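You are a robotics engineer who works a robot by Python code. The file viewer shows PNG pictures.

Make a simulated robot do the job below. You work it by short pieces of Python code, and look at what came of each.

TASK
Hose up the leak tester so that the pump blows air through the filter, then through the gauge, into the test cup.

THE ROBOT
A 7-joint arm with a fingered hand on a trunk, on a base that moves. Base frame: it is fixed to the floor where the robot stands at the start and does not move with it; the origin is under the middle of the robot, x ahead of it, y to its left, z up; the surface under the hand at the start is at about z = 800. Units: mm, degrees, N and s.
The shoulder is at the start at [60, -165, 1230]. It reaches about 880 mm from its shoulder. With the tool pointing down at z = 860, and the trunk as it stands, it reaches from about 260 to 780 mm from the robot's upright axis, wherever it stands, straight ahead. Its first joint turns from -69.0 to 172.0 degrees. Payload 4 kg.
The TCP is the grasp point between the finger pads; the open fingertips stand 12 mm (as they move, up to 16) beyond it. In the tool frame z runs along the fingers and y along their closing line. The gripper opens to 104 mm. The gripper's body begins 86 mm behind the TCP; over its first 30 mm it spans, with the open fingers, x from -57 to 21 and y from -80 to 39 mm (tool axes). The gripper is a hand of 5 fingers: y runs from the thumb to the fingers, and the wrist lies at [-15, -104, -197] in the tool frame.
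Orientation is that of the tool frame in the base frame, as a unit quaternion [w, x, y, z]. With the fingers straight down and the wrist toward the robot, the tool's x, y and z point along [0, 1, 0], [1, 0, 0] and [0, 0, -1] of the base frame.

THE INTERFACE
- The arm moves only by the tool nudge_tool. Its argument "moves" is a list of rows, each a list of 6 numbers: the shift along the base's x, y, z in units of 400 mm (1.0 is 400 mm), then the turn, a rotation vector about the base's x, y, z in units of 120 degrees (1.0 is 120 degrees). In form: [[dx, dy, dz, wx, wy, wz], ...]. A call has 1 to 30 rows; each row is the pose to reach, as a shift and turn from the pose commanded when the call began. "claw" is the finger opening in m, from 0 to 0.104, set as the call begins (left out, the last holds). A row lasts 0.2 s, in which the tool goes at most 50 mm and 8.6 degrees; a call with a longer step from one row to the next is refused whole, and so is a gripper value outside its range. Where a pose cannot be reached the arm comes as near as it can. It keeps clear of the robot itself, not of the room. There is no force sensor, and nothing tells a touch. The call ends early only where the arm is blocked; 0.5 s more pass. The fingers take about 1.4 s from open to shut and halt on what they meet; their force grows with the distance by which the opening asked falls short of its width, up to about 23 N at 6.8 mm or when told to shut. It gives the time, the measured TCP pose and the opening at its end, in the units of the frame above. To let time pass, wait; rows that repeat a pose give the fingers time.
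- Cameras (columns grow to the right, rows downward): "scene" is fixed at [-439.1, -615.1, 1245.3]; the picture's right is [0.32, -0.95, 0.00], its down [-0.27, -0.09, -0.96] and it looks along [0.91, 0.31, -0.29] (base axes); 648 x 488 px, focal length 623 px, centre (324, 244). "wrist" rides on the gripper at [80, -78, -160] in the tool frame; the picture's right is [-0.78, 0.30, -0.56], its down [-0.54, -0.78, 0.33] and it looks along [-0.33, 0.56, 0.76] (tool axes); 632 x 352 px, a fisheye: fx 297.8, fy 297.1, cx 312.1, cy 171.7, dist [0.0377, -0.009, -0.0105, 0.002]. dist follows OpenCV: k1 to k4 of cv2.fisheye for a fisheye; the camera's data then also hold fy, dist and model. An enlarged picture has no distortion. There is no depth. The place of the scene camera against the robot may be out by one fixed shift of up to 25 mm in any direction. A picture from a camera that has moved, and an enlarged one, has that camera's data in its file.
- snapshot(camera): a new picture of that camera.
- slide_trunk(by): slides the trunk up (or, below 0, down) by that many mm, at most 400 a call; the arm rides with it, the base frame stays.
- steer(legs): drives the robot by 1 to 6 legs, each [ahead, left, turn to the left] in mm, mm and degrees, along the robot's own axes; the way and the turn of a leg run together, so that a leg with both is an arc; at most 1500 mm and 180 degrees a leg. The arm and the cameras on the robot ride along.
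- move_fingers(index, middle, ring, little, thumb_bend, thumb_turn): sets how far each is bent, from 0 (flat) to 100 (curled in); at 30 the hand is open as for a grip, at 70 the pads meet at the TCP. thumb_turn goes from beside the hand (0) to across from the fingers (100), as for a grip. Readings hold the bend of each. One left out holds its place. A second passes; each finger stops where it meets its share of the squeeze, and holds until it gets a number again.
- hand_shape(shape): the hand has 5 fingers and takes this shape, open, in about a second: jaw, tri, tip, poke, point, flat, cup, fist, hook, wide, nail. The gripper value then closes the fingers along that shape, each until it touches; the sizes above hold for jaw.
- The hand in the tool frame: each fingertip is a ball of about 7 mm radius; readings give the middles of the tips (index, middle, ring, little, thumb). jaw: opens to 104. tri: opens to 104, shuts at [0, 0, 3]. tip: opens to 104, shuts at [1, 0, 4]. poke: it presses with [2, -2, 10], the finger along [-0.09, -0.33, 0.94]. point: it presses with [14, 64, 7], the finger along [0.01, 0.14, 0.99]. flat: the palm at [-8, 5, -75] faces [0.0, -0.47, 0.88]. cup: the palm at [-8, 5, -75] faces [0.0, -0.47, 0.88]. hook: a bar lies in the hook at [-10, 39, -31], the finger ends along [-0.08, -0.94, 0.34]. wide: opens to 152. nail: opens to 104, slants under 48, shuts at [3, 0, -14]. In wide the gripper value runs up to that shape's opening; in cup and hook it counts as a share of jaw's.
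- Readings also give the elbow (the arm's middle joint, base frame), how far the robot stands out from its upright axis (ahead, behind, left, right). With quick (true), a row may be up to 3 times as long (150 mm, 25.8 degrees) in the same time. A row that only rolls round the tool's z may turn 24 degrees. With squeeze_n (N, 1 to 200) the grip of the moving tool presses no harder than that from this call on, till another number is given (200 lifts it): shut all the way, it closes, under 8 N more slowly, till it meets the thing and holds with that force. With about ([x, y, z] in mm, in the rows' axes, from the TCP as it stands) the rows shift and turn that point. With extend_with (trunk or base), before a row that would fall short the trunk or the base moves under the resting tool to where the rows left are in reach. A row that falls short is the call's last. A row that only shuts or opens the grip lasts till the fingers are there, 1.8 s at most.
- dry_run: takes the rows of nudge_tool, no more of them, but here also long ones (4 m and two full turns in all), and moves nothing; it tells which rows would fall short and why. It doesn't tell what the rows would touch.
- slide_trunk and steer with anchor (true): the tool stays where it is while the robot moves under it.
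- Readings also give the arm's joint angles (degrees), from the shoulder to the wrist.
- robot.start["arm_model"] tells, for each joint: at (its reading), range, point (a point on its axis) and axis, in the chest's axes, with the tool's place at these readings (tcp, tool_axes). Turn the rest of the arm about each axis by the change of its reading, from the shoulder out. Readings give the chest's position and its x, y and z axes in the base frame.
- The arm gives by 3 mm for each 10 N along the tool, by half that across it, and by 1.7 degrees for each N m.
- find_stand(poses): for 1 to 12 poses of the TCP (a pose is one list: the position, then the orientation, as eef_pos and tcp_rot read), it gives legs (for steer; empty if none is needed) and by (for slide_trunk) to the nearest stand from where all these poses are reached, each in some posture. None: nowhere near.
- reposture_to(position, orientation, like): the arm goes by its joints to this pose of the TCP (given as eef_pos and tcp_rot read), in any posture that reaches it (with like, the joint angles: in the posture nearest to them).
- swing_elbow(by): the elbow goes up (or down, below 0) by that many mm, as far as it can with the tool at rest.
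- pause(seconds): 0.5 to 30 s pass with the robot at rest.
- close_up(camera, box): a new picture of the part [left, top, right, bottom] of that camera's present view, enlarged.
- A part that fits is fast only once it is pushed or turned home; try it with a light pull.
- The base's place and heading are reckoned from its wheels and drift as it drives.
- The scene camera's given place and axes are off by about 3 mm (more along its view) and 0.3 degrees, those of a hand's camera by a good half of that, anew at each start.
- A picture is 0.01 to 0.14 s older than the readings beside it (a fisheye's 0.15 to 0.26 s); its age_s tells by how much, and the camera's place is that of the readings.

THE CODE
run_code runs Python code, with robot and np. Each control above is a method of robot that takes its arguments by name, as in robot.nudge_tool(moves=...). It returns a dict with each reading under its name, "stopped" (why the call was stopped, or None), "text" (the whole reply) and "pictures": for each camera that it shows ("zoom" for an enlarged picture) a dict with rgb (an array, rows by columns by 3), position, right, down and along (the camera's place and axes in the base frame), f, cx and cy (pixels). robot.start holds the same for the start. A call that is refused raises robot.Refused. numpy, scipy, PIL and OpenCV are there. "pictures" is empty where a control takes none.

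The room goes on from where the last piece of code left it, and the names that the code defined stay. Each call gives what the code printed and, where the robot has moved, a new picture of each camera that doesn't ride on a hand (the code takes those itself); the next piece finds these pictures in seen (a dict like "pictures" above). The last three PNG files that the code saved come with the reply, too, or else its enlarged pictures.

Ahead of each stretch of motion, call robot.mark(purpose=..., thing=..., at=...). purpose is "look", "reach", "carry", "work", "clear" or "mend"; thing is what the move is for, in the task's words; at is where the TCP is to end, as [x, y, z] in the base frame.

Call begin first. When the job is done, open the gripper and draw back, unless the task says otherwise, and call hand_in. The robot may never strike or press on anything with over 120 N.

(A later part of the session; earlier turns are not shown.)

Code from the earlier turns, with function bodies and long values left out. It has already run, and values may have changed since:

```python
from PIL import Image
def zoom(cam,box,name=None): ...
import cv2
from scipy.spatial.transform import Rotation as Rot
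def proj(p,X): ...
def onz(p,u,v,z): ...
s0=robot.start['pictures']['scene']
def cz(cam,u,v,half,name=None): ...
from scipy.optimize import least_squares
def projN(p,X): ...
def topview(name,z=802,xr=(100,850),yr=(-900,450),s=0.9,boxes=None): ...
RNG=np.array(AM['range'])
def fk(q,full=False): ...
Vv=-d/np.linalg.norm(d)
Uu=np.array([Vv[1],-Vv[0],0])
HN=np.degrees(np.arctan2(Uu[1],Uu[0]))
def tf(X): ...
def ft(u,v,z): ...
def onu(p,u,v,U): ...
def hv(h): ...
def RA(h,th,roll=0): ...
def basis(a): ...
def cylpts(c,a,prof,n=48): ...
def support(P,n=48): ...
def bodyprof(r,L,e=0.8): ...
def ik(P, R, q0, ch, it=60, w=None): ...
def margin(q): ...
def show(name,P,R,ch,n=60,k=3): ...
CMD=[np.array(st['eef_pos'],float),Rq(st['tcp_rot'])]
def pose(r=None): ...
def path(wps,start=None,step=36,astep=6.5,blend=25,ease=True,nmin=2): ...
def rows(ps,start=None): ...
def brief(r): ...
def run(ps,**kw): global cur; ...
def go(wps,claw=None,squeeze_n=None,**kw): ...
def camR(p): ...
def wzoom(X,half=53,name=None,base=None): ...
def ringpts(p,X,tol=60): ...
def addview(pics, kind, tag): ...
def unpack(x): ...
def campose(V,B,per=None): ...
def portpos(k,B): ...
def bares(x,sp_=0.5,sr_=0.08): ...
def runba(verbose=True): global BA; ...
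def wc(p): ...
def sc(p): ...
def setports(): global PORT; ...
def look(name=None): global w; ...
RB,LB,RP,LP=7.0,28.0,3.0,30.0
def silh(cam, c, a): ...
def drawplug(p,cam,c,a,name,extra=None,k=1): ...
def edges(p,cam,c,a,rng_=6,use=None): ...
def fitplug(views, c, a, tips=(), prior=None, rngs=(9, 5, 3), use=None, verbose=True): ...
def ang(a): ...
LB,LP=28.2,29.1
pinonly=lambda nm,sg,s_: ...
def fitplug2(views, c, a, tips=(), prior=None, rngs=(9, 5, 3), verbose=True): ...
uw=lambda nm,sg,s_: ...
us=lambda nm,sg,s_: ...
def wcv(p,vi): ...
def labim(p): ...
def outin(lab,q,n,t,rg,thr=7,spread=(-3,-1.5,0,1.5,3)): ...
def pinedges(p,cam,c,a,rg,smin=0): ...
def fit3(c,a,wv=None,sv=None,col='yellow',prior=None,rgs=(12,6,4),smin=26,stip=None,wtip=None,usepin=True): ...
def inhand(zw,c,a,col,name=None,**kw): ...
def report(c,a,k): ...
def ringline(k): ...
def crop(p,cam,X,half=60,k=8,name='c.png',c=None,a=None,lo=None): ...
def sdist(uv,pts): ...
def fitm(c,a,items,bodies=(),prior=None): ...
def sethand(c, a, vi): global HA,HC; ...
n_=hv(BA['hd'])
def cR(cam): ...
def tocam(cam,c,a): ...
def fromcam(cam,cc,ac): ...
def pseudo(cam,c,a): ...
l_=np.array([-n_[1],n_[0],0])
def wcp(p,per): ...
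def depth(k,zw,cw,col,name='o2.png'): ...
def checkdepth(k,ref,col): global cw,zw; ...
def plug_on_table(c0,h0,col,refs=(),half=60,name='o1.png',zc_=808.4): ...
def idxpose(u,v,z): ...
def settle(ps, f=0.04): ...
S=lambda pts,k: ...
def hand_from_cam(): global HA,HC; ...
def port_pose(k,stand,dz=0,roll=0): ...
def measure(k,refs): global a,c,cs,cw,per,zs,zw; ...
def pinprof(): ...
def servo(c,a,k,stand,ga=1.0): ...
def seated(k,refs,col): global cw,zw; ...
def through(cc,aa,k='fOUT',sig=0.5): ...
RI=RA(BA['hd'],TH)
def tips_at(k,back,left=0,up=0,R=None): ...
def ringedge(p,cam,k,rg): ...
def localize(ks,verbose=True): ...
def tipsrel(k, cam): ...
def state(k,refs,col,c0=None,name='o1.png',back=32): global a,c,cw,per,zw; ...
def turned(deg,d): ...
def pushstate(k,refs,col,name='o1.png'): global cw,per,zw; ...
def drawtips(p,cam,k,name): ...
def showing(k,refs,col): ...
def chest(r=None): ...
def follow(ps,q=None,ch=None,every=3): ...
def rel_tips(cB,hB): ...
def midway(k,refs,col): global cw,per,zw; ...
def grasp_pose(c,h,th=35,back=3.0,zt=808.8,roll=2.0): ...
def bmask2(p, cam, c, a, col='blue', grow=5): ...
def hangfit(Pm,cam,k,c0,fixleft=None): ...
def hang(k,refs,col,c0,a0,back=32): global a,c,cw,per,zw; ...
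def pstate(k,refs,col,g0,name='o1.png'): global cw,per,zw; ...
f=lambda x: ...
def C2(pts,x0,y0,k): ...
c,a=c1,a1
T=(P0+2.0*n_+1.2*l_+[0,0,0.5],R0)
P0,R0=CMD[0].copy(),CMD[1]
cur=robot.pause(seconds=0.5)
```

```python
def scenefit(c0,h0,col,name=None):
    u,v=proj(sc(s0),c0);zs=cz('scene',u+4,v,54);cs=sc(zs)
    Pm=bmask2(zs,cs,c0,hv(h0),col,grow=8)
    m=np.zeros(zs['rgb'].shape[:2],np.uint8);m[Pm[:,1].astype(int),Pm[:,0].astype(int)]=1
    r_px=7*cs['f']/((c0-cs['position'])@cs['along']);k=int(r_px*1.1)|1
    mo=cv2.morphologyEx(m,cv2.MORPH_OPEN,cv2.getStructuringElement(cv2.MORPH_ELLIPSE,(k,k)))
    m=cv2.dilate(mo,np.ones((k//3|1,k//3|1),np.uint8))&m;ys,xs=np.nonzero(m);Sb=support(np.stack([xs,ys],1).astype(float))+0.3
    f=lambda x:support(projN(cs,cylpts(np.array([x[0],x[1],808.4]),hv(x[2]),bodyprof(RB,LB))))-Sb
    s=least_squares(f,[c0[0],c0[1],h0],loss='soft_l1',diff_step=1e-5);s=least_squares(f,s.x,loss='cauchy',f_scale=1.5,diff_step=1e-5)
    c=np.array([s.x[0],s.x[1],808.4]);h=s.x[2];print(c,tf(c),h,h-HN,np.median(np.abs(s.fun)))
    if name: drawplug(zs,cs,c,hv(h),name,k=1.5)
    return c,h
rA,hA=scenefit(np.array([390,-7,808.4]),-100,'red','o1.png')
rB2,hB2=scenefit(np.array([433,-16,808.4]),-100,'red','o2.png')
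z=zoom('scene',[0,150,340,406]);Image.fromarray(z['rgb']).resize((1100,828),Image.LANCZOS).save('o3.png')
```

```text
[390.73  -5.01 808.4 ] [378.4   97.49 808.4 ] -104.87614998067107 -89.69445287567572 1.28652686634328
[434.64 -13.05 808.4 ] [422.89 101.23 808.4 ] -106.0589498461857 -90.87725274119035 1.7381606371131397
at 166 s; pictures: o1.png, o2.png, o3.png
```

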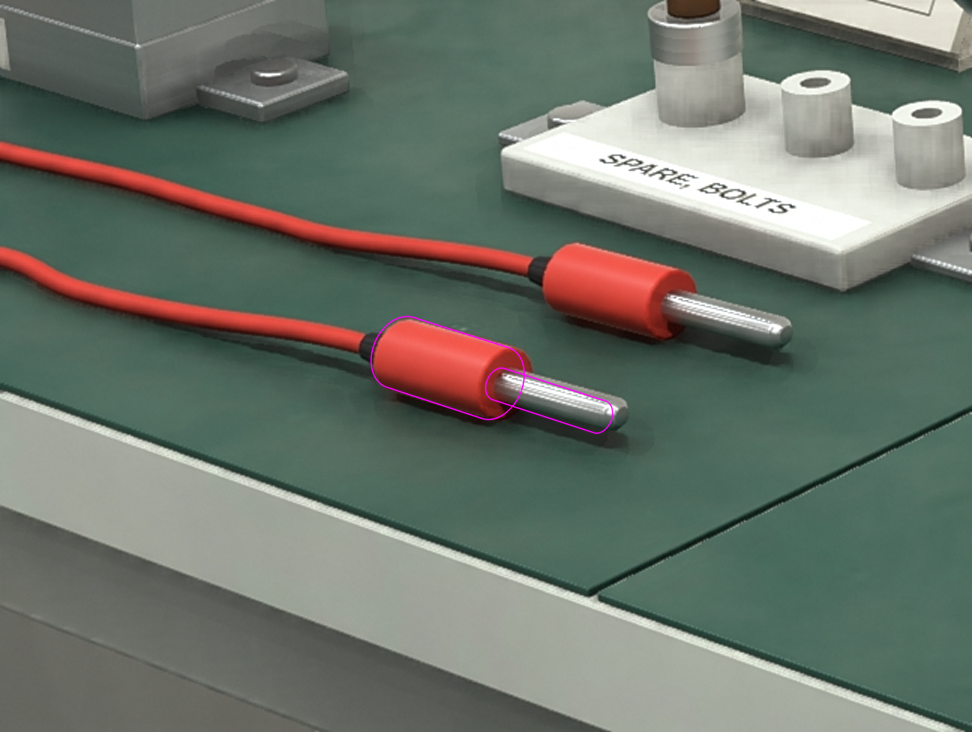

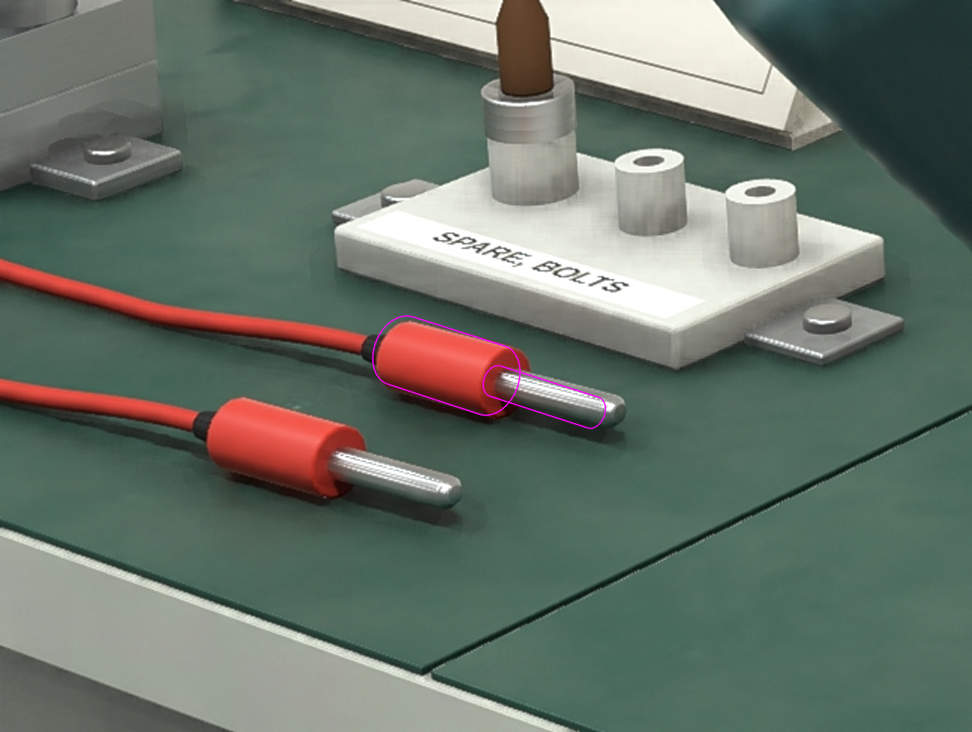

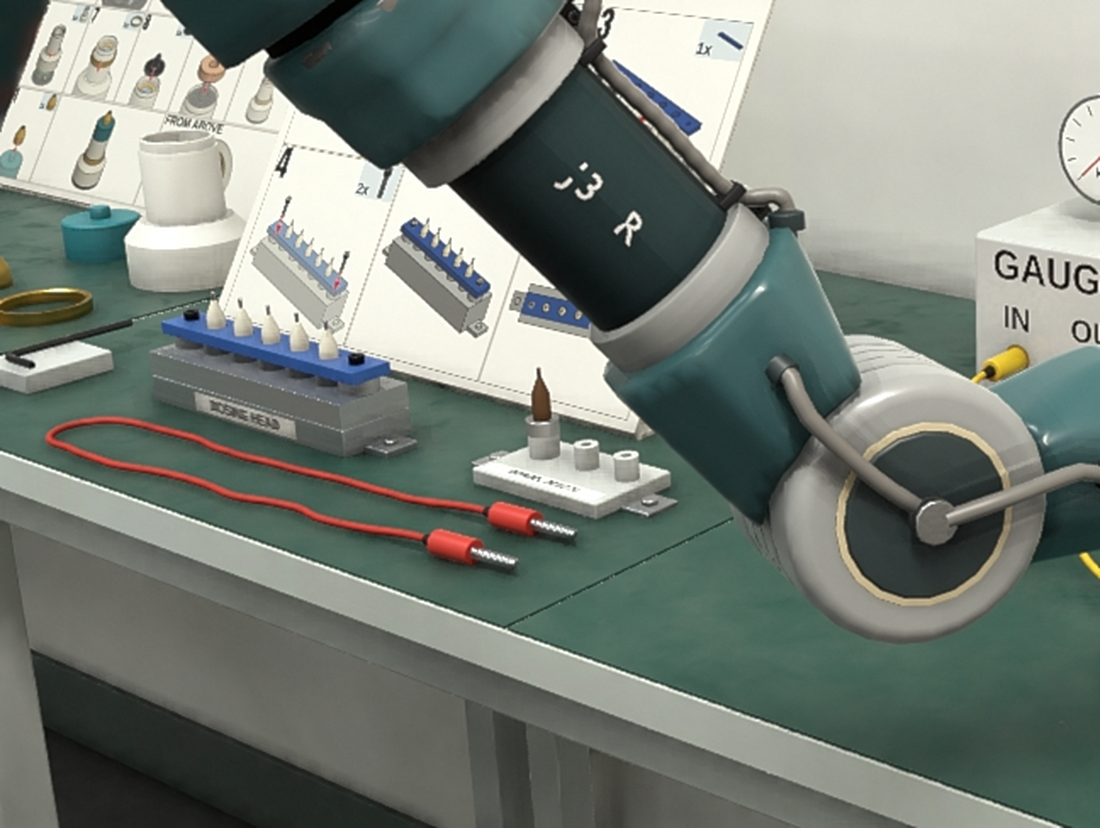

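```python
def refit(c0,h0,cq,pin,body,name):
    u,v=proj(sc(s0),cq);zs=cz('scene',u+4,v,54);cs=sc(zs)
    c,a=fitm(c0,hv(h0),[(cs,'pin',np.array(S(pin,1.5)),1.0),(cs,'body',np.array(S(body,1.5)),1.0)],prior=lambda cc,aa:[(cc[2]-808.4)/0.05,aa[2]/0.002])
    h=np.degrees(np.arctan2(a[1],a[0]));print(c,tf(c),h,h-HN);drawplug(zs,cs,c,a,name,k=1.5);return c,h
rA,hA=refit(rA,-100,np.array([390,-7,808.4]),[(629,412),(520,372),(612,396),(500,398),(606,430)],[(420,319),(505,343),(395,391),(480,417),(373,360),(531,375)],'o1.png')
rB2,hB2=refit(rB2,-100,np.array([433,-16,808.4]),[(626,409),(518,371),(608,393),(500,397),(604,427)],[(420,324),(505,346),(400,390),(478,415),(375,362),(529,375)],'o2.png')
print(RNG)
GA=grasp_pose(rA,hA);GB=grasp_pose(rB2,hB2)
ch=chest();print(ch[0])
for nm,(P,R) in(('rA',GA),('rB',GB),('cIN',tips_at('cIN',45)),('gOUT',tips_at('gOUT',45))): show(nm,P,R,ch,n=80,k=6)
```

```text
res [ 1.3 -1.2 -0.4 -0.7  0.9]
   res [ 1.5  0.8 -0.5  0.9  1.2 -0.2]
   res [ 0.  -0.5]
[390.36  -6.53 808.4 ] [378.45  95.93 808.4 ] -101.38760088519398 -86.20590378019862
   res [ 1.  -0.7  0.  -0.8  1.1]
   res [ 0.1 -0.2 -2.   0.9  1.2  0.1]
   res [ 0.  -0.5]
[433.   -15.66 808.4 ] [421.99  98.28 808.4 ] -101.18500373083926 -86.0033066258439
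[[ -66.  170.]
 [ -23.  147.]
 [-147.  147.]
 [   2.  144.]
 [-164.  164.]
 [-115.  115.]
 [-172.  172.]]
[  -0.9   -4.4 1231.1]
rA 17
    [  80.   -5. -129.   60.  -52.   93.   80.] 18 [ 387. -122. 1160.]
    [  75.   -2. -119.   60.  -61.   98.   83.] 17 [ 383. -138. 1137.]
    [  66.    2. -101.   60.  102. -107.  -93.] 8 [ 367. -156. 1090.]
    [  85.   -9. -140.   60.  139.  -88. -104.] 7 [ 388.  -98. 1185.]
    [  64.    2.  -98.   60.   99. -109.  -92.] 6 [ 363. -157. 1081.]
    [  86.  -11. -143.   60.  -37.   86.   74.] 4 [ 386.  -88. 1193.]
rB 13
    [  79.   -8. -132.   48.  -50.   97.   71.] 15 [ 383. -102. 1154.]
    [  76.   -6. -123.   48.  -59.  101.   74.] 14 [ 381. -115. 1138.]
    [  75.   -6. -122.   48.  -59.  101.   74.] 14 [ 380. -116. 1137.]
    [  75.   -6. -122.   48.  -60.  101.   74.] 14 [ 380. -116. 1136.]
    [  72.   -4. -115.   48.  113. -104. -104.] 11 [ 377. -124. 1122.]
    [  81.  -10. -139.   48.  -43.   95.   69.] 8 [ 383.  -91. 1165.]
cIN 43
    [  9.  32.   8.  90. -12. -78. 109.] 37 [ 123. -348.  951.]
    [ 13.  56. -21.  90.   8. -79. 136.] 36 [ 119. -443. 1044.]
    [ 10.  48. -10.  90.   1. -79. 127.] 36 [ 115. -418. 1009.]
    [ 16.  12.  29.  90. -28. -70.  87.] 35 [ 168. -243.  919.]
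    [ 14.  58. -24.  90.   9. -78. 138.] 34 [ 122. -449. 1054.]
    [ 26.  -1.  44.  90. -37. -61.  72.] 22 [ 218. -175.  931.]
gOUT 43
    [  81.   36. -117.   88. -136.   90.    5.] 25 [ 337. -353. 1180.]
    [ 21.   3.  -7.  88. 138.  92. -65.] 23 [ 198. -179.  921.]
    [  77.   38. -111.   88. -140.   93.    2.] 22 [ 329. -360. 1163.]
    [ 22.   9. -15.  88. -34. -96. 121.] 19 [ 203. -216.  928.]
    [ 22.   9. -14.  88. 145.  96. -59.] 19 [ 203. -215.  927.]
    [ 23.  12. -18.  88. -31. -98. 124.] 17 [ 206. -231.  932.]
at 166 s; pictures: o1.png, o2.png
```

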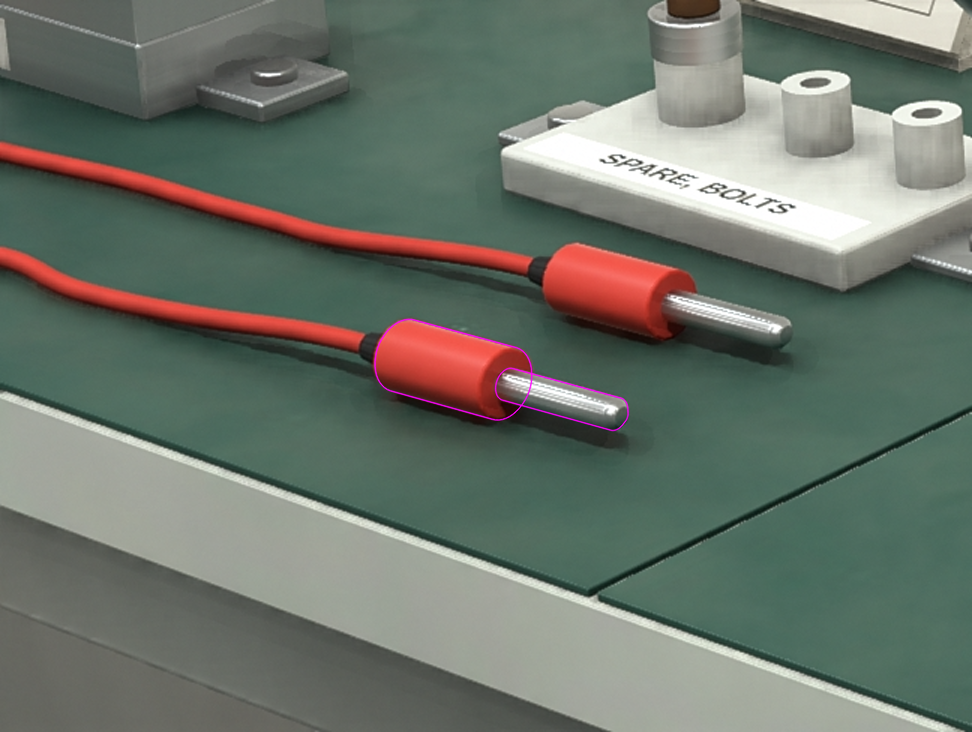

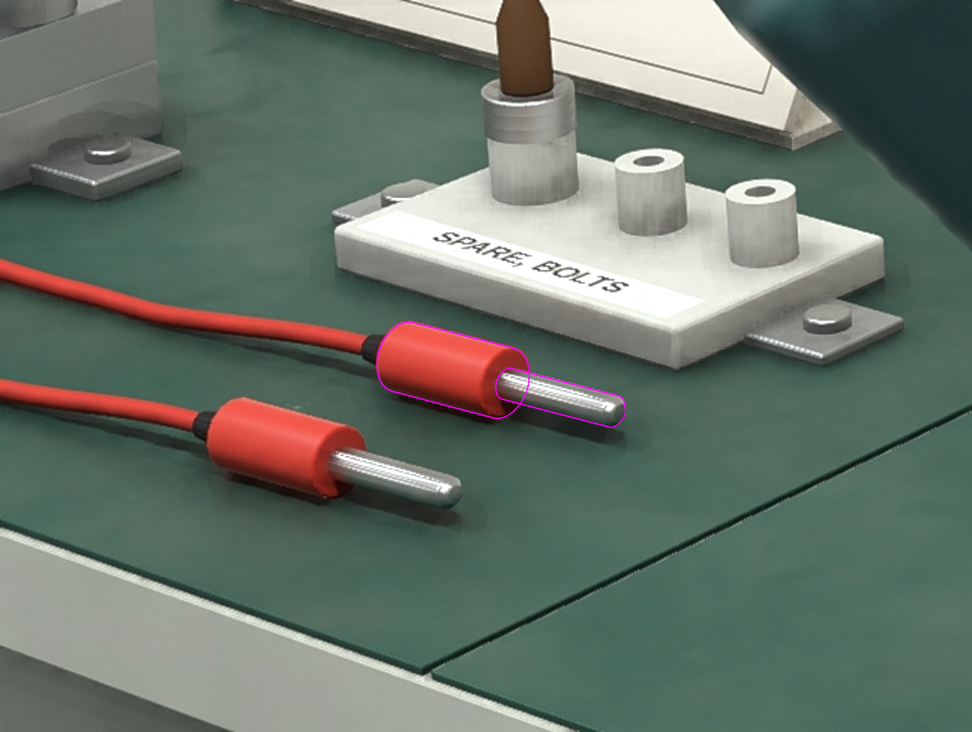

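```python
u,v=proj(sc(s0),np.array([433,-16,808.4]));zs=cz('scene',u+4,v,54);cs=sc(zs)
Q=lambda x,y,z:tf(onz(cs,(x+0.5)/1.5-0.5,(y+0.5)/1.5-0.5,z))
print('holder bottom corners',Q(337,268,801.4),Q(677,369,801.4),Q(885,278,801.4))
A=onz(cs,677/1.5,369/1.5,801.4);print('top at corner',tf(onu(cs,677/1.5,332/1.5,tf(A)[0])))
zt=tf(onu(cs,677/1.5,332/1.5,tf(A)[0]))[2]
N0=onz(cs,535/1.5,188/1.5,zt);print('nozzle post base',tf(N0),'posts',Q(652,221,zt),Q(763,252,zt))
z3=zoom('scene',[0,150,340,406]);c3_=sc(z3);k=1100/z3['rgb'].shape[1]
print('nozzle top',tf(onu(c3_,538/k,367/k,tf(N0)[0])),'post top',tf(onu(cs,650/1.5,161/1.5,tf(N0)[0])))
for nm,(x,y) in dict(dh_front_right=(343,458),dh_front_left=(150,405),dh_back_right=(408,428),card_r=(640,440),card_l=(215,345),Ubend=(48,438),s1=(250,500),s2=(300,470),s3=(110,422),s4=(100,463)).items(): print(nm,tf(onz(c3_,x/k,y/k,802)))
print('dosing top',tf(onu(c3_,329/k,322/k,500)),tf(onu(c3_,356/k,352/k,500)))
Image.fromarray(robot.start['pictures']['scene']['rgb']).resize((1296,976),Image.LANCZOS).save('o1.png')
topview('o2.png',xr=(150,800),yr=(-800,450),s=0.9);
```

```text
holder bottom corners [457.48 173.1  801.4 ] [457.97  74.07 801.4 ] [516.28  73.24 801.4 ]
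top at corner [457.91  73.17 809.54]
nozzle post base [498.18 156.77 809.54] posts [498.26 121.93 809.54] [498.39  89.85 809.54]
nozzle top [498.18 156.33 863.75] post top [498.18 121.05 823.12]
dh_front_right [440.21 267.7  802.  ]
dh_front_left [432.98 450.55 802.  ]
dh_back_right [495.97 276.68 802.  ]
card_r [560.04 140.27 802.  ]
card_l [533.03 526.07 802.  ]
Ubend [362.39 448.49 802.  ]
s1 [368.47 257.2  802.  ]
s2 [413.6  272.72 802.  ]
s3 [400.16 442.83 802.  ]
s4 [355.31 382.34 802.  ]
dosing top [500.   349.3  857.84] [500.   325.37 842.04]
at 166 s; pictures: o1.png, o2.png
```

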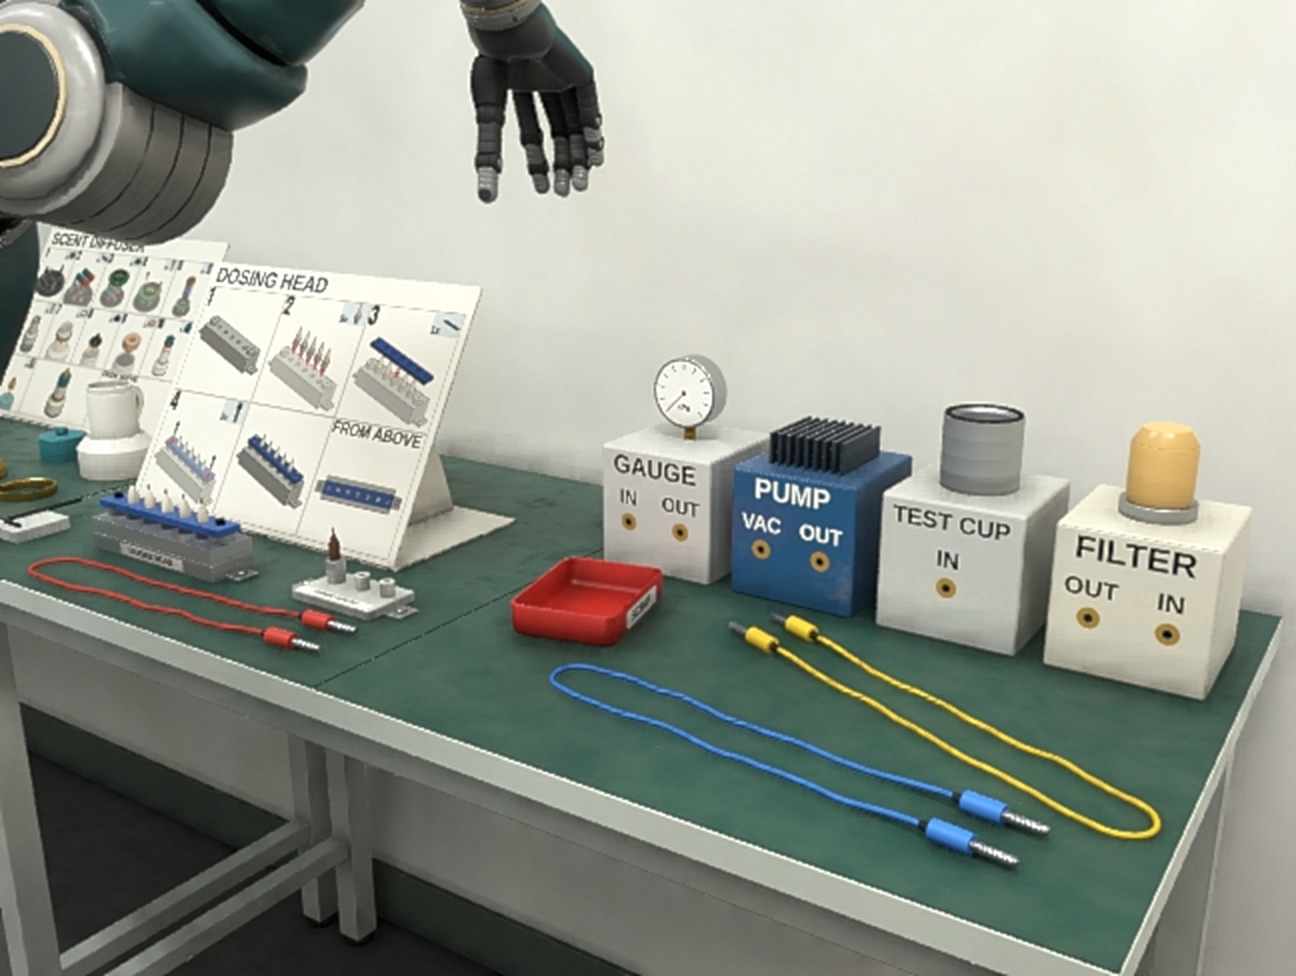

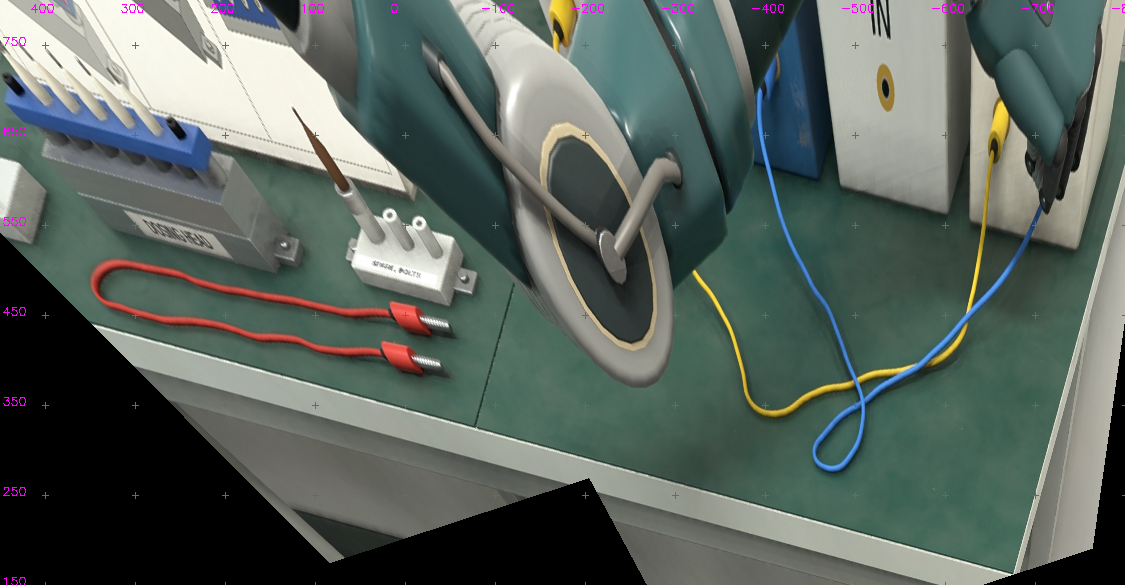

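```python
def ikm(P,R,q0,ch,n=30,gain=3.0):
    # IK that drifts toward the middle of the joint ranges
    q,e=ik(P,R,q0,ch)
    for _ in range(n):
        p,r,pts,axs=fk(q,True);J=np.vstack([np.cross(axs,p-pts).T/300,axs.T]);N=np.linalg.svd(J)[2][-1]
        cost=lambda qq:np.sum(1/(margin(qq)+3)**2)
        d=N*gain
        best=min([q,q+d,q-d],key=lambda qq:cost(np.clip(qq,RNG[:,0],RNG[:,1])))
        if best is q: break
        q,e=ik(P,R,best,ch)
    return q,e
def chain(ps,q,ch,every=3,n=3):
    for i,(P,R) in enumerate(ps):
        q,e=ikm(P,R,q,ch,n);pts=fk(q,True)[2]
        if i%every==0 or i==len(ps)-1: print(i,np.round(q),'m',round(margin(q).min()),'e',round(e,3),'tcp',np.round(tf(P)),'elbow',np.round(tf(ch[0]+ch[1]@pts[3])),'wrist',np.round(tf(ch[0]+ch[1]@pts[5])))
    return q
ch=chest()
q=ikm(*GB,[79,-8,-132,48,-50,97,71],ch)[0];print(q)
TG=tips_at('gOUT',55);TC=tips_at('cIN',55)
print('rB->gOUT');q=chain(path([(GB[0]+[0,0,30],GB[1]),(ft(450,-20,860),RA(-75,35,1)),(ft(540,-100,862),RA(-35,35,0)),TG,tips_at('gOUT',28)],start=GB),q,ch)
print('gOUT->rA');q=chain(path([(ft(600,-100,900),RI),(GA[0]+[0,0,60],GA[1]),GA],start=TG),q,ch)
print('rA->cIN');q=chain(path([(GA[0]+[0,0,30],GA[1]),(ft(410,-150,865),RA(-90,35,1)),(ft(500,-340,865),RA(-50,35,0)),TC,tips_at('cIN',28)],start=GA),q,ch)
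```

```text
[  75.42   -5.6  -122.49   47.58  -59.49  101.1    74.07]
rB->gOUT
0 [  77.   -5. -124.   49.  -57.  101.   74.] m 14 e 0.0 tcp [421. 103. 820.] elbow [ 401.  -13. 1147.] wrist [511. 236. 977.]
3 [  85.    4. -127.   70.  -63.   99.   70.] m 16 e 0.0 tcp [436.  38. 851.] elbow [ 427.  -64. 1192.] wrist [ 494.  189. 1007.]
6 [  89.   14. -129.   86.  -78.   99.   60.] m 16 e 0.0 tcp [465. -34. 860.] elbow [ 438. -120. 1215.] wrist [ 471.  128. 1015.]
9 [  90.   21. -130.   94.  -96.   99.   46.] m 16 e 0.0 tcp [509. -72. 861.] elbow [ 438. -162. 1219.] wrist [ 462.   84. 1015.]
12 [  88.   30. -128.   97. -118.   97.   28.] m 18 e 0.0 tcp [ 567. -102.  860.] elbow [ 430. -218. 1211.] wrist [ 472.   30. 1013.]
15 [  83.   35. -120.   87. -134.   88.    5.] m 27 e 0.0 tcp [ 658. -109.  854.] elbow [ 421. -246. 1186.] wrist [ 532.   -4. 1007.]
16 [  83.   35. -119.   85. -134.   87.    3.] m 28 e 0.0 tcp [ 666. -109.  854.] elbow [ 422. -242. 1186.] wrist [ 541.   -4. 1007.]
gOUT->rA
0 [  84.   37. -120.   93. -135.   92.    8.] m 23 e 0.0 tcp [ 634. -108.  861.] elbow [ 418. -255. 1191.] wrist [ 508.   -3. 1014.]
3 [  93.   31. -127.  101. -119.   98.   22.] m 17 e 0.0 tcp [579. -81. 897.] elbow [ 431. -220. 1235.] wrist [ 469.   39. 1050.]
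6 [  94.   17. -129.   93.  -96.  100.   41.] m 15 e 0.0 tcp [530. -37. 891.] elbow [ 439. -139. 1242.] wrist [ 465.  112. 1044.]
9 [  93.    7. -130.   83.  -77.  100.   54.] m 15 e 0.0 tcp [481.   8. 885.] elbow [ 433.  -81. 1236.] wrist [ 467.  169. 1039.]
12 [  89.    2. -127.   74.  -63.  100.   69.] m 15 e 0.0 tcp [431.  52. 878.] elbow [ 425.  -50. 1216.] wrist [ 470.  209. 1034.]
15 [  85.   -0. -121.   69.  -55.   98.   84.] m 17 e 0.0 tcp [383.  96. 869.] elbow [ 420.  -40. 1189.] wrist [ 469.  231. 1026.]
18 [  76.   -2. -120.   60.  -61.   97.   83.] m 18 e 0.0 tcp [378. 101. 811.] elbow [ 406.  -31. 1139.] wrist [468. 233. 968.]
rA->cIN
0 [  77.   -2. -120.   62.  -60.   97.   84.] m 18 e 0.0 tcp [378. 101. 820.] elbow [ 408.  -33. 1144.] wrist [468. 233. 976.]
3 [  84.   10. -123.   79.  -61.   95.   83.] m 20 e 0.0 tcp [387.  29. 848.] elbow [ 432.  -96. 1185.] wrist [ 471.  166. 1004.]
6 [  86.   25. -124.   93.  -70.   96.   79.] m 19 e 0.0 tcp [400. -73. 858.] elbow [ 435. -187. 1200.] wrist [ 474.   70. 1013.]
9 [  90.   38. -129.  101.  -81.   98.   69.] m 17 e 0.0 tcp [ 421. -173.  865.] elbow [ 417. -265. 1218.] wrist [ 474.  -20. 1020.]
12 [  90.   52. -130.  107. -105.  101.   49.] m 14 e 0.0 tcp [ 463. -262.  865.] elbow [ 380. -336. 1218.] wrist [ 465.  -99. 1019.]
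15 [  83.   68. -121.  108. -131.   99.   22.] m 16 e 0.0 tcp [ 510. -341.  864.] elbow [ 317. -405. 1202.] wrist [ 460. -185. 1017.]
18 [  78.   71. -114.  100. -145.   84.    1.] m 19 e 0.0 tcp [ 584. -361.  858.] elbow [ 302. -416. 1195.] wrist [ 487. -230. 1011.]
21 [  80.   68. -117.   88. -148.   67.  -12.] m 16 e 0.0 tcp [ 658. -375.  854.] elbow [ 313. -407. 1198.] wrist [ 532. -271. 1007.]
22 [  80.   67. -117.   86. -147.   66.  -13.] m 17 e 0.0 tcp [ 666. -375.  854.] elbow [ 318. -403. 1197.] wrist [ 541. -271. 1007.]
at 166 s; pictures: none, as the robot has not moved
```

```python
def swing(qa,qb,ch,n=12):
    for t in np.linspace(0,1,n+1):
        q=qa+(qb-qa)*t;p,r,pts,_=fk(q,True);W=lambda x:np.round(tf(ch[0]+ch[1]@x))
        print(round(t,2),'tcp',W(p),'cam',W(p+r@[80,-78,-160]),'wrist',W(pts[5]),'elbow',W(pts[3]))
P0,R0=CMD[0].copy(),CMD[1]
rel=[(P0-7*n_+[0,0,-2],R0),(P0-13*n_+[0,0,-2],R0),(P0-17*n_+[0,0,-1],R0)]
Fr=(ft(570,-500,930),RI)
ps=path([(P0-32*n_+[0,0,26],R0),Fr],start=rel[-1])
qa=follow(rel+ps)
Hv=(GB[0]+[0,0,110]-15*n_,GB[1]);qb=ikm(*Hv,[79,-8,-132,48,-50,97,71],ch)[0];print(qb,margin(qb).min())
swing(qa,qb,ch)
print(robot.dry_run(moves=rows(rel+ps+[Hv]))['text'])
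```

```text
0 [ 22.  29.  39.  66. -14. -56.  76.] e 0.0 elbow [ 264. -282.  967.] wrist [ 536. -447. 1008.]
3 [ 20.  28.  41.  70. -12. -58.  74.] e 0.0 elbow [ 253. -283.  960.] wrist [ 522. -447. 1016.]
6 [ 12.  24.  44.  93. -10. -72.  71.] e 0.0 elbow [ 213. -269.  935.] wrist [ 466. -413. 1067.]
8 [ 10.  22.  45. 101. -10. -77.  71.] e 0.0 elbow [ 199. -261.  927.] wrist [ 445. -395. 1083.]
[  92.75   -1.42 -125.14   67.36  -45.99   99.77   81.49] 15.225674834328558
0.0 tcp [ 570. -500.  930.] cam [ 544. -422. 1107.] wrist [ 445. -395. 1083.] elbow [ 199. -261.  927.]
0.08 tcp [ 681. -399.  977.] cam [ 600. -309. 1131.] wrist [ 505. -314. 1086.] elbow [ 234. -237.  933.]
0.17 tcp [ 761. -266. 1046.] cam [ 625. -187. 1162.] wrist [ 548. -223. 1100.] elbow [ 268. -212.  944.]
0.25 tcp [ 794. -110. 1125.] cam [ 616.  -65. 1190.] wrist [ 571. -129. 1120.] elbow [ 300. -188.  960.]
0.33 tcp [ 772.   53. 1196.] cam [ 577.   44. 1208.] wrist [ 575.  -36. 1141.] elbow [ 328. -164.  980.]
0.42 tcp [ 698.  204. 1243.] cam [ 520.  132. 1209.] wrist [ 561.   49. 1157.] elbow [ 353. -141. 1005.]
0.5 tcp [ 588.  324. 1249.] cam [ 458.  191. 1189.] wrist [ 536.  123. 1166.] elbow [ 374. -119. 1032.]
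0.58 tcp [ 467.  398. 1209.] cam [ 408.  221. 1155.] wrist [ 506.  183. 1163.] elbow [ 391.  -99. 1062.]
0.67 tcp [ 365.  418. 1132.] cam [ 378.  224. 1115.] wrist [ 478.  226. 1150.] elbow [ 404.  -82. 1095.]
0.75 tcp [ 304.  385. 1038.] cam [ 376.  208. 1081.] wrist [ 459.  251. 1129.] elbow [ 413.  -66. 1129.]
0.83 tcp [297. 309. 954.] cam [ 397.  183. 1064.] wrist [ 455.  261. 1105.] elbow [ 419.  -53. 1164.]
0.92 tcp [338. 209. 909.] cam [ 434.  156. 1071.] wrist [ 468.  255. 1086.] elbow [ 421.  -41. 1200.]
1.0 tcp [406. 103. 921.] cam [ 476.  135. 1101.] wrist [ 496.  236. 1078.] elbow [ 420.  -32. 1237.]
would fall short: row 10 (row 10: the arm would meet the robot's body; short by 320.0 mm and 44.0 degrees; another posture of the arm reaches the last pose; with extend_with the robot looks for a place from which the rows are in reach)
fingertips at the last pose, as now bent (base frame): [[410.0, -8.0, 918.0], [427.0, 34.0, 964.0], [432.0, 51.0, 960.0], [436.0, 63.0, 958.0], [426.0, -7.0, 916.0]]
at 166 s; pictures: scene
```

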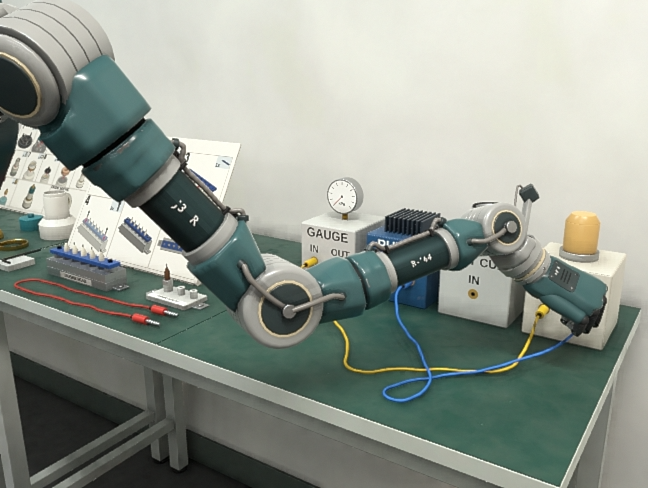

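```python
def dev(qa,qb,ch):
    X=np.array([ch[0]+ch[1]@fk(qa+(qb-qa)*t)[0] for t in np.linspace(0,1,25)]);d=X[-1]-X[0];t=np.clip((X-X[0])@d/(d@d),0,1)
    return np.linalg.norm(X-X[0]-np.outer(t,d),axis=1).max(),X[:,2].min(),(X@Uu).max()
print({k:v for k,v in cur.items() if 'stand' in k or 'ahead' in k})
import io,contextlib
for S_,E_ in (((ft(480,-450,990),RI),(ft(400,40,1000),GB[1])),((ft(490,-470,1000),RA(HN,55)),(ft(430,100,1020),RA(hB2,10,-25))),((ft(490,-470,1020),RA(HN,60,-15)),(ft(430,170,1050),RA(hB2,0,-30)))):
    ps=path([(P0-32*n_+[0,0,26],R0),S_],start=rel[-1])
    with contextlib.redirect_stdout(io.StringIO()): qa=follow(rel+ps)
    qb,e=ikm(*E_,[90,-2,-125,67,-46,97,81],ch);print(np.round(qa),np.round(qb),round(e,3),np.round(dev(qa,qb,ch)))
    print(robot.dry_run(moves=rows(rel+ps))['text'].split('\n')[0])
swing(qa,qb,ch)
```

```text
{'stands out': [507.0, 240.0, 240.0, 736.0]}
[  3.  17.  49. 126.  -7. -94.  67.] [ 105.   10. -125.   86.  -42.   99.   84.] 0.0 [459. 982. 701.]
every row is in reach
[ -2.  10.  57. 125.   3. -70.  73.] [ 102.    4. -135.   59.  -12.  111.   49.] 0.0 [388. 998. 711.]
every row is in reach
[ -8.   8.  53. 127.  -5. -53.  75.] [  99.   -2. -132.   45.   -2.  115.   50.] 0.028 [ 302. 1020.  695.]
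every row is in reach
0.0 tcp [ 490. -470. 1020.] cam [ 391. -356. 1144.] wrist [ 312. -347. 1076.] elbow [  82. -212.  898.]
0.08 tcp [ 605. -347. 1046.] cam [ 455. -267. 1143.] wrist [ 391. -284. 1061.] elbow [ 133. -189.  895.]
0.17 tcp [ 677. -198. 1104.] cam [ 493. -163. 1159.] wrist [ 457. -199. 1067.] elbow [ 184. -166.  902.]
0.25 tcp [ 695.  -40. 1177.] cam [ 500.  -56. 1182.] wrist [ 500. -103. 1087.] elbow [ 231. -143.  917.]
0.33 tcp [ 657.  110. 1245.] cam [ 480.   44. 1199.] wrist [ 517.   -4. 1113.] elbow [ 274. -120.  940.]
0.42 tcp [ 577.  238. 1288.] cam [ 441.  127. 1201.] wrist [ 513.   88. 1134.] elbow [ 312. -100.  969.]
0.5 tcp [ 475.  331. 1292.] cam [ 400.  187. 1184.] wrist [ 495.  166. 1143.] elbow [ 344.  -81. 1004.]
0.58 tcp [ 378.  385. 1257.] cam [ 371.  222. 1149.] wrist [ 476.  223. 1137.] elbow [ 371.  -65. 1043.]
0.67 tcp [ 310.  398. 1192.] cam [ 367.  232. 1107.] wrist [ 468.  257. 1121.] elbow [ 391.  -52. 1085.]
0.75 tcp [ 284.  376. 1116.] cam [ 392.  220. 1072.] wrist [ 480.  269. 1103.] elbow [ 406.  -42. 1129.]
0.83 tcp [ 304.  325. 1054.] cam [ 445.  190. 1060.] wrist [ 514.  261. 1098.] elbow [ 416.  -35. 1175.]
0.92 tcp [ 360.  255. 1026.] cam [ 514.  149. 1083.] wrist [ 564.  236. 1117.] elbow [ 419.  -30. 1223.]
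1.0 tcp [ 431.  174. 1047.] cam [ 582.  101. 1148.] wrist [ 618.  198. 1169.] elbow [ 416.  -29. 1271.]
at 166 s; pictures: scene
```

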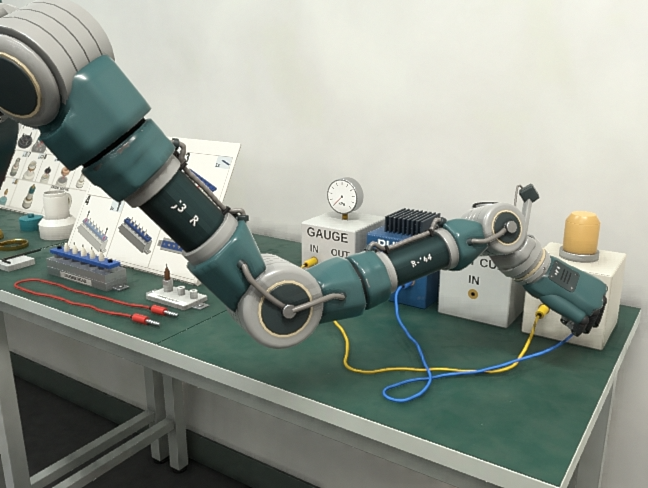

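```python
ch0=chest();q0=np.array([30,12,51,69,-64,-108,148.])
def chs(dv,du,turn,dz=0):
    Rz=Rot.from_euler('z',turn,degrees=True).as_matrix();return Rz@ch0[0]+du*Uu+dv*Vv+[0,0,dz],Rz@ch0[1]
TGh=tips_at('gOUT',25);TCh=tips_at('cIN',25)
tests=dict(rB=(GB,q0),rBup=((GB[0]+[0,0,50],GB[1]),q0),rA=(GA,q0),rAup=((GA[0]+[0,0,50],GA[1]),q0),g=(TGh,[20,25,35,75,-20,-60,85]),c=(TCh,[25,35,40,55,-10,-50,70]))
for turn in(0,-15,15):
  for dv in(200,260,320,380,440):
    ch=chs(dv,0,turn);o=[]
    for nm,(T,qs) in tests.items():
        q,e=ikm(*T,qs,ch,n=25);o.append(f"{nm}:{round(margin(q).min()) if e<2e-3 else 'X'}"+(f"(j4 {q[3]:.0f})" if nm=='c' else ''))
    print(turn,dv,' '.join(o))
```

```text
0 200 rB:X rBup:X rA:X rAup:X g:35 c:56(j4 58)
0 260 rB:X rBup:X rA:X rAup:X g:39 c:40(j4 42)
0 320 rB:X rBup:X rA:X rAup:X g:44 c:X(j4 13)
0 380 rB:4 rBup:2 rA:2 rAup:0 g:51 c:X(j4 17)
0 440 rB:8 rBup:7 rA:7 rAup:6 g:58 c:X(j4 12)
-15 200 rB:X rBup:X rA:X rAup:X g:35 c:47(j4 49)
-15 260 rB:X rBup:X rA:X rAup:X g:40 c:28(j4 30)
-15 320 rB:X rBup:X rA:X rAup:X g:45 c:X(j4 20)
-15 380 rB:0 rBup:X rA:X rAup:X g:52 c:X(j4 2)
-15 440 rB:5 rBup:3 rA:4 rAup:2 g:53 c:X(j4 18)
15 200 rB:X rBup:X rA:X rAup:X g:38 c:59(j4 61)
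15 260 rB:X rBup:X rA:X rAup:X g:42 c:42(j4 44)
15 320 rB:4 rBup:3 rA:1 rAup:0 g:48 c:X(j4 3)
15 380 rB:8 rBup:7 rA:6 rAup:5 g:52 c:X(j4 2)
15 440 rB:12 rBup:12 rA:10 rAup:10 g:57 c:X(j4 2)
at 166 s; pictures: none, as the robot has not moved
```

```python
import time
t0=time.time()
def best(T,ch,seeds):
    r=[ikm(*T,qs,ch,n=25,gain=4) for qs in seeds];r=[(margin(q).min(),q) for q,e in r if e<2e-3 and q[5]<0]
    return max(r,key=lambda x:x[0]) if r else (-1,np.zeros(7))
for turn in(30,45,60):
  for du in(0,40):
   for dv in(200,250,300,350):
    ch=chs(dv,du,turn);o=[]
    for nm in('rB','rAup','g','c'):
        T,qs=tests[nm];m,q=best(T,ch,[qs,np.array(qs)+[-15,20,0,0,0,0,0]]);o.append(f"{nm}:{m:.0f}"+(f" {np.round(q).astype(int)}" if nm in('c','rAup') else ''))
    print(turn,du,dv,' '.join(o))
print(time.time()-t0)
```

```text
30 0 200 rB:1 rAup:-1 [0 0 0 0 0 0 0] g:39 c:56 [ -1  40  91  58  -7 -49  59]
30 0 250 rB:4 rAup:-1 [0 0 0 0 0 0 0] g:39 c:40 [ -9  48  92  42  -1 -42  59]
30 0 300 rB:7 rAup:4 [  30  -19   74  118  -85 -108  137] g:41 c:-1 [0 0 0 0 0 0 0]
30 0 350 rB:19 rAup:16 [  74   -7  119  117 -111  -58  137] g:47 c:-1 [0 0 0 0 0 0 0]
30 40 200 rB:-1 rAup:-1 [0 0 0 0 0 0 0] g:36 c:52 [ -2  34  95  68  -4 -53  54]
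30 40 250 rB:-1 rAup:-1 [0 0 0 0 0 0 0] g:37 c:51 [-10  41  96  54   2 -47  54]
30 40 300 rB:4 rAup:-1 [0 0 0 0 0 0 0] g:37 c:31 [-21  51  96  33  13 -37  54]
30 40 350 rB:15 rAup:4 [  27  -19   81  124  -80 -104  130] g:43 c:-1 [0 0 0 0 0 0 0]
45 0 200 rB:16 rAup:15 [  81   -8  125  119 -115  -64  153] g:39 c:39 [-26  39 108  49   4 -45  63]
45 0 250 rB:21 rAup:20 [  75   -3  122  120 -110  -64  143] g:43 c:23 [-39  49 110  25  15 -33  59]
45 0 300 rB:26 rAup:24 [  68    2  120  120 -105  -65  134] g:46 c:-1 [0 0 0 0 0 0 0]
45 0 350 rB:30 rAup:26 [ 59   7 118 118 -98 -69 126] g:46 c:-1 [0 0 0 0 0 0 0]
45 40 200 rB:15 rAup:-1 [0 0 0 0 0 0 0] g:36 c:39 [-27  32 108  59   8 -49  61]
45 40 250 rB:19 rAup:18 [  76   -5  127  126 -106  -59  141] g:39 c:30 [-36  39 111  42  15 -40  57]
45 40 300 rB:23 rAup:18 [ 68  -1 124 126 -99 -62 130] g:42 c:-1 [0 0 0 0 0 0 0]
45 40 350 rB:27 rAup:20 [ 59   4 121 124 -93 -66 121] g:43 c:-1 [0 0 0 0 0 0 0]
60 0 200 rB:25 rAup:24 [  65    4  120  120 -102  -76  140] g:39 c:18 [-48  36 121  30  16 -35  62]
60 0 250 rB:27 rAup:24 [ 59  10 121 120 -98 -75 132] g:39 c:-1 [0 0 0 0 0 0 0]
60 0 300 rB:25 rAup:25 [ 50  14 122 119 -92 -78 125] g:38 c:-1 [0 0 0 0 0 0 0]
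60 0 350 rB:23 rAup:22 [ 42  19 125 116 -88 -79 120] g:36 c:-1 [0 0 0 0 0 0 0]
60 40 200 rB:25 rAup:17 [ 66   0 124 127 -99 -73 138] g:36 c:21 [-45  27 120  44  18 -41  61]
60 40 250 rB:24 rAup:17 [ 58   5 124 127 -93 -75 129] g:36 c:-1 [0 0 0 0 0 0 0]
60 40 300 rB:23 rAup:19 [ 48   9 125 125 -87 -78 122] g:36 c:-1 [0 0 0 0 0 0 0]
60 40 350 rB:23 rAup:20 [ 39  13 127 122 -82 -81 116] g:34 c:-1 [0 0 0 0 0 0 0]
31.29890251159668
at 166 s; pictures: none, as the robot has not moved
```

```python
def virt(T,dv,du,turn):
    Rz=Rot.from_euler('z',-turn,degrees=True);return Rz.apply(T[0]-du*Uu-dv*Vv),Rz*T[1]
seq=[(GB[0]+[0,0,100],GB[1]),GB,(GB[0]+[0,0,40],GB[1]),(ft(450,-20,860),RA(-75,35,1)),(ft(540,-100,862),RA(-35,35,0)),tips_at('gOUT',55),tips_at('gOUT',25),(ft(600,-100,900),RI),(GA[0]+[0,0,60],GA[1]),GA,(GA[0]+[0,0,40],GA[1]),(ft(410,-150,865),RA(-90,35,1)),(ft(500,-340,865),RA(-50,35,0)),tips_at('cIN',55),tips_at('cIN',25)]
up=(P0-40*n_+[0,0,40],R0)
for dv,du,turn in((0,0,75),(0,0,90),(100,0,60),(100,0,75),(150,0,55),(150,0,65),(200,0,45),(200,0,55),(230,0,45)):
    ps=[rel[-1],up]+[virt(T,dv,du,turn) for T in seq]
    try: t=robot.dry_run(moves=rows(ps))['text'].split('\n')[0]
    except robot.Refused as e: t=str(e)
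    print(dv,turn,np.round(tf(ps[2][0])),t[:260])
```

```text
0 75 [ 209. -380.  911.] every row is in reach
0 90 [ 103. -421.  911.] every row is in reach
100 60 [ 214. -363.  911.] every row is in reach
100 75 [ 112. -406.  911.] every row is in reach
150 55 [ 203. -372.  911.] every row is in reach
150 65 [ 136. -401.  911.] every row is in reach
200 45 [ 229. -366.  911.] every row is in reach
200 55 [ 162. -400.  911.] every row is in reach
230 45 [ 208. -387.  911.] every row is in reach
at 166 s; pictures: scene
```

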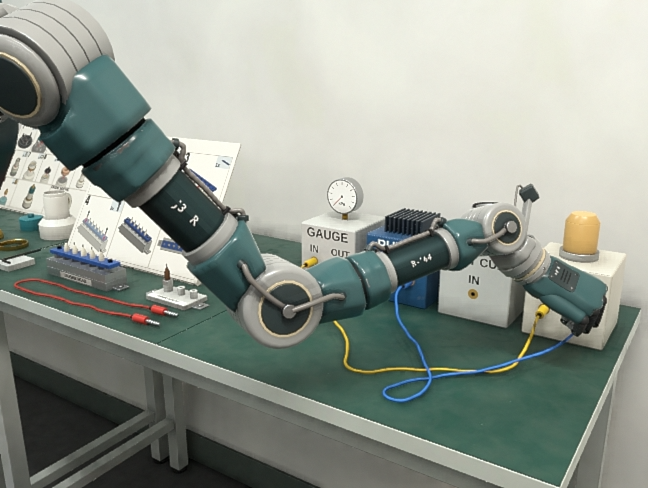

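```python
for dv,du,turn in((0,0,70),(0,0,80),(100,0,60)):
    print('== stand',dv,turn)
    V0=virt(seq[0],dv,du,turn)
    q=np.array(cur['joint angles'],float)
    for P,R in rel+path([up,V0],start=rel[-1]): q,e=ikm(P,R,q,ch0,1,1.5)
    ch=chs(dv,du,turn);prev=seq[0]
    for T in seq:
        mm=99
        for P,R in path([T],start=prev,ease=False):
            q,e=ikm(P,R,q,ch,1,1.5);mm=min(mm,margin(q).min())
        prev=T;pts=fk(q,True)[2]
        print(np.round(q).astype(int),'m',round(mm),'e',round(e,3),'tcp',np.round(tf(T[0])),'elbow',np.round(tf(ch[0]+ch[1]@pts[3])))
```

```text
== stand 0 70
[  60   -1   95  107 -105 -112  157] m 2 e 0.0 tcp [421. 103. 911.] elbow [ 206.  334. 1058.]
[  55   -1  105   96  -95 -104  169] m 3 e 0.0 tcp [421. 103. 811.] elbow [ 208.  317. 1033.]
[  59   -1  104  101 -100 -105  165] m 5 e 0.0 tcp [421. 103. 851.] elbow [ 209.  331. 1054.]
[ 53  -1 108 116 -96 -81 131] m 14 e 0.0 tcp [450. -20. 860.] elbow [ 203.  309. 1022.]
[ 44   4 116 121 -64 -55  80] m 22 e 0.0 tcp [ 540. -100.  862.] elbow [232. 267. 982.]
[ 32  13 114 110 -44 -55  61] m 25 e 0.0 tcp [ 639. -109.  854.] elbow [276. 203. 950.]
[ 30  16 112 104 -47 -55  65] m 34 e 0.0 tcp [ 669. -109.  854.] elbow [295. 189. 950.]
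[ 36  10 112 122 -43 -61  54] m 22 e 0.0 tcp [ 600. -100.  900.] elbow [262. 225. 958.]
[  74   -3  115  111 -109  -91  166] m 6 e 0.0 tcp [378. 101. 871.] elbow [ 195.  367. 1130.]
[  67   -3  118  103 -103  -90  170] m 2 e 0.0 tcp [378. 101. 811.] elbow [ 197.  352. 1090.]
[  69   -4  114  109 -105  -94  166] m 4 e 0.0 tcp [378. 101. 851.] elbow [ 188.  358. 1103.]
[ 50  17 124 118 -93 -74 122] m 12 e 0.0 tcp [ 410. -150.  865.] elbow [ 307.  271. 1018.]
[ 15  23 138 108 -47 -63  73] m 9 e 0.0 tcp [ 500. -340.  865.] elbow [320.  94. 930.]
[-11  22 135  84 -12 -59  55] m 9 e 0.0 tcp [ 639. -375.  854.] elbow [304. -41. 930.]
[-13  25 132  78 -14 -57  59] m 14 e 0.0 tcp [ 669. -375.  854.] elbow [319. -53. 940.]
== stand 0 80
[  56   10  101  108 -104 -112  152] m 2 e 0.0 tcp [421. 103. 911.] elbow [ 213.  350. 1042.]
[  52   10  112   97  -94 -104  165] m 6 e 0.0 tcp [421. 103. 811.] elbow [ 211.  335. 1021.]
[  56   10  109  102  -99 -104  160] m 9 e 0.0 tcp [421. 103. 851.] elbow [ 213.  350. 1041.]
[ 49  10 116 115 -94 -81 127] m 15 e 0.0 tcp [450. -20. 860.] elbow [ 213.  324. 1008.]
[ 32  10 122 119 -58 -63  82] m 25 e 0.0 tcp [ 540. -100.  862.] elbow [221. 245. 944.]
[ 16  15 120 107 -38 -63  69] m 26 e 0.0 tcp [ 639. -109.  854.] elbow [254. 160. 916.]
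[ 13  18 118 101 -40 -64  73] m 28 e 0.0 tcp [ 669. -109.  854.] elbow [275. 146. 919.]
[ 17  12 118 119 -37 -71  64] m 25 e 0.0 tcp [ 600. -100.  900.] elbow [237. 169. 914.]
[  67    7  115  112 -106  -95  159] m 13 e 0.0 tcp [378. 101. 871.] elbow [ 192.  382. 1094.]
[ 61   7 120 105 -99 -94 165] m 7 e 0.0 tcp [378. 101. 811.] elbow [ 191.  365. 1060.]
[  64    6  116  110 -103  -96  161] m 9 e 0.0 tcp [378. 101. 851.] elbow [ 189.  374. 1077.]
[ 40  26 132 115 -90 -78 119] m 15 e 0.0 tcp [ 410. -150.  865.] elbow [305. 268. 993.]
[  0  19 146 102 -42 -69  80] m 1 e 0.0 tcp [ 500. -340.  865.] elbow [285.  67. 914.]
[-24  16 140  77  -7 -57  62] m 1 e 0.0 tcp [ 639. -375.  854.] elbow [281. -61. 942.]
[-27  19 138  71  -8 -55  66] m 8 e 0.0 tcp [ 669. -375.  854.] elbow [298. -71. 955.]
== stand 100 60
[  51   -6   89  114 -101 -112  145] m 2 e 0.0 tcp [421. 103. 911.] elbow [ 226.  372. 1016.]
[  47   -7   99  103  -90 -104  159] m 5 e 0.0 tcp [421. 103. 811.] elbow [216. 357. 998.]
[  51   -7   98  108  -95 -105  154] m 10 e 0.0 tcp [421. 103. 851.] elbow [ 221.  372. 1015.]
[ 43  -5 104 119 -87 -83 121] m 14 e 0.0 tcp [450. -20. 860.] elbow [224. 336. 979.]
[ 31   2 111 120 -51 -62  75] m 19 e 0.0 tcp [ 540. -100.  862.] elbow [246. 269. 937.]
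[ 23  12 110 107 -34 -59  57] m 26 e 0.0 tcp [ 639. -109.  854.] elbow [291. 211. 926.]
[ 25  16 109 102 -37 -57  59] m 37 e 0.0 tcp [ 669. -109.  854.] elbow [315. 208. 936.]
[ 28  10 111 120 -32 -65  48] m 24 e 0.0 tcp [ 600. -100.  900.] elbow [290. 239. 937.]
[  76   -6  119  118 -111  -79  157] m 15 e 0.0 tcp [378. 101. 871.] elbow [ 244.  433. 1139.]
[  69   -5  123  110 -104  -79  161] m 11 e 0.0 tcp [378. 101. 811.] elbow [ 242.  419. 1098.]
[  72   -6  119  115 -107  -81  157] m 13 e 0.0 tcp [378. 101. 851.] elbow [ 237.  427. 1116.]
[ 47  20 124 116 -89 -68 113] m 20 e 0.0 tcp [ 410. -150.  865.] elbow [ 358.  296. 1010.]
[ 11  28 138  99 -43 -60  67] m 9 e 0.0 tcp [ 500. -340.  865.] elbow [351. 110. 940.]
[-15  29 133  72  -7 -54  48] m 10 e 0.0 tcp [ 639. -375.  854.] elbow [325. -17. 954.]
[-17  32 131  65  -9 -52  52] m 15 e 0.0 tcp [ 669. -375.  854.] elbow [339. -28. 968.]
at 166 s; pictures: none, as the robot has not moved
```

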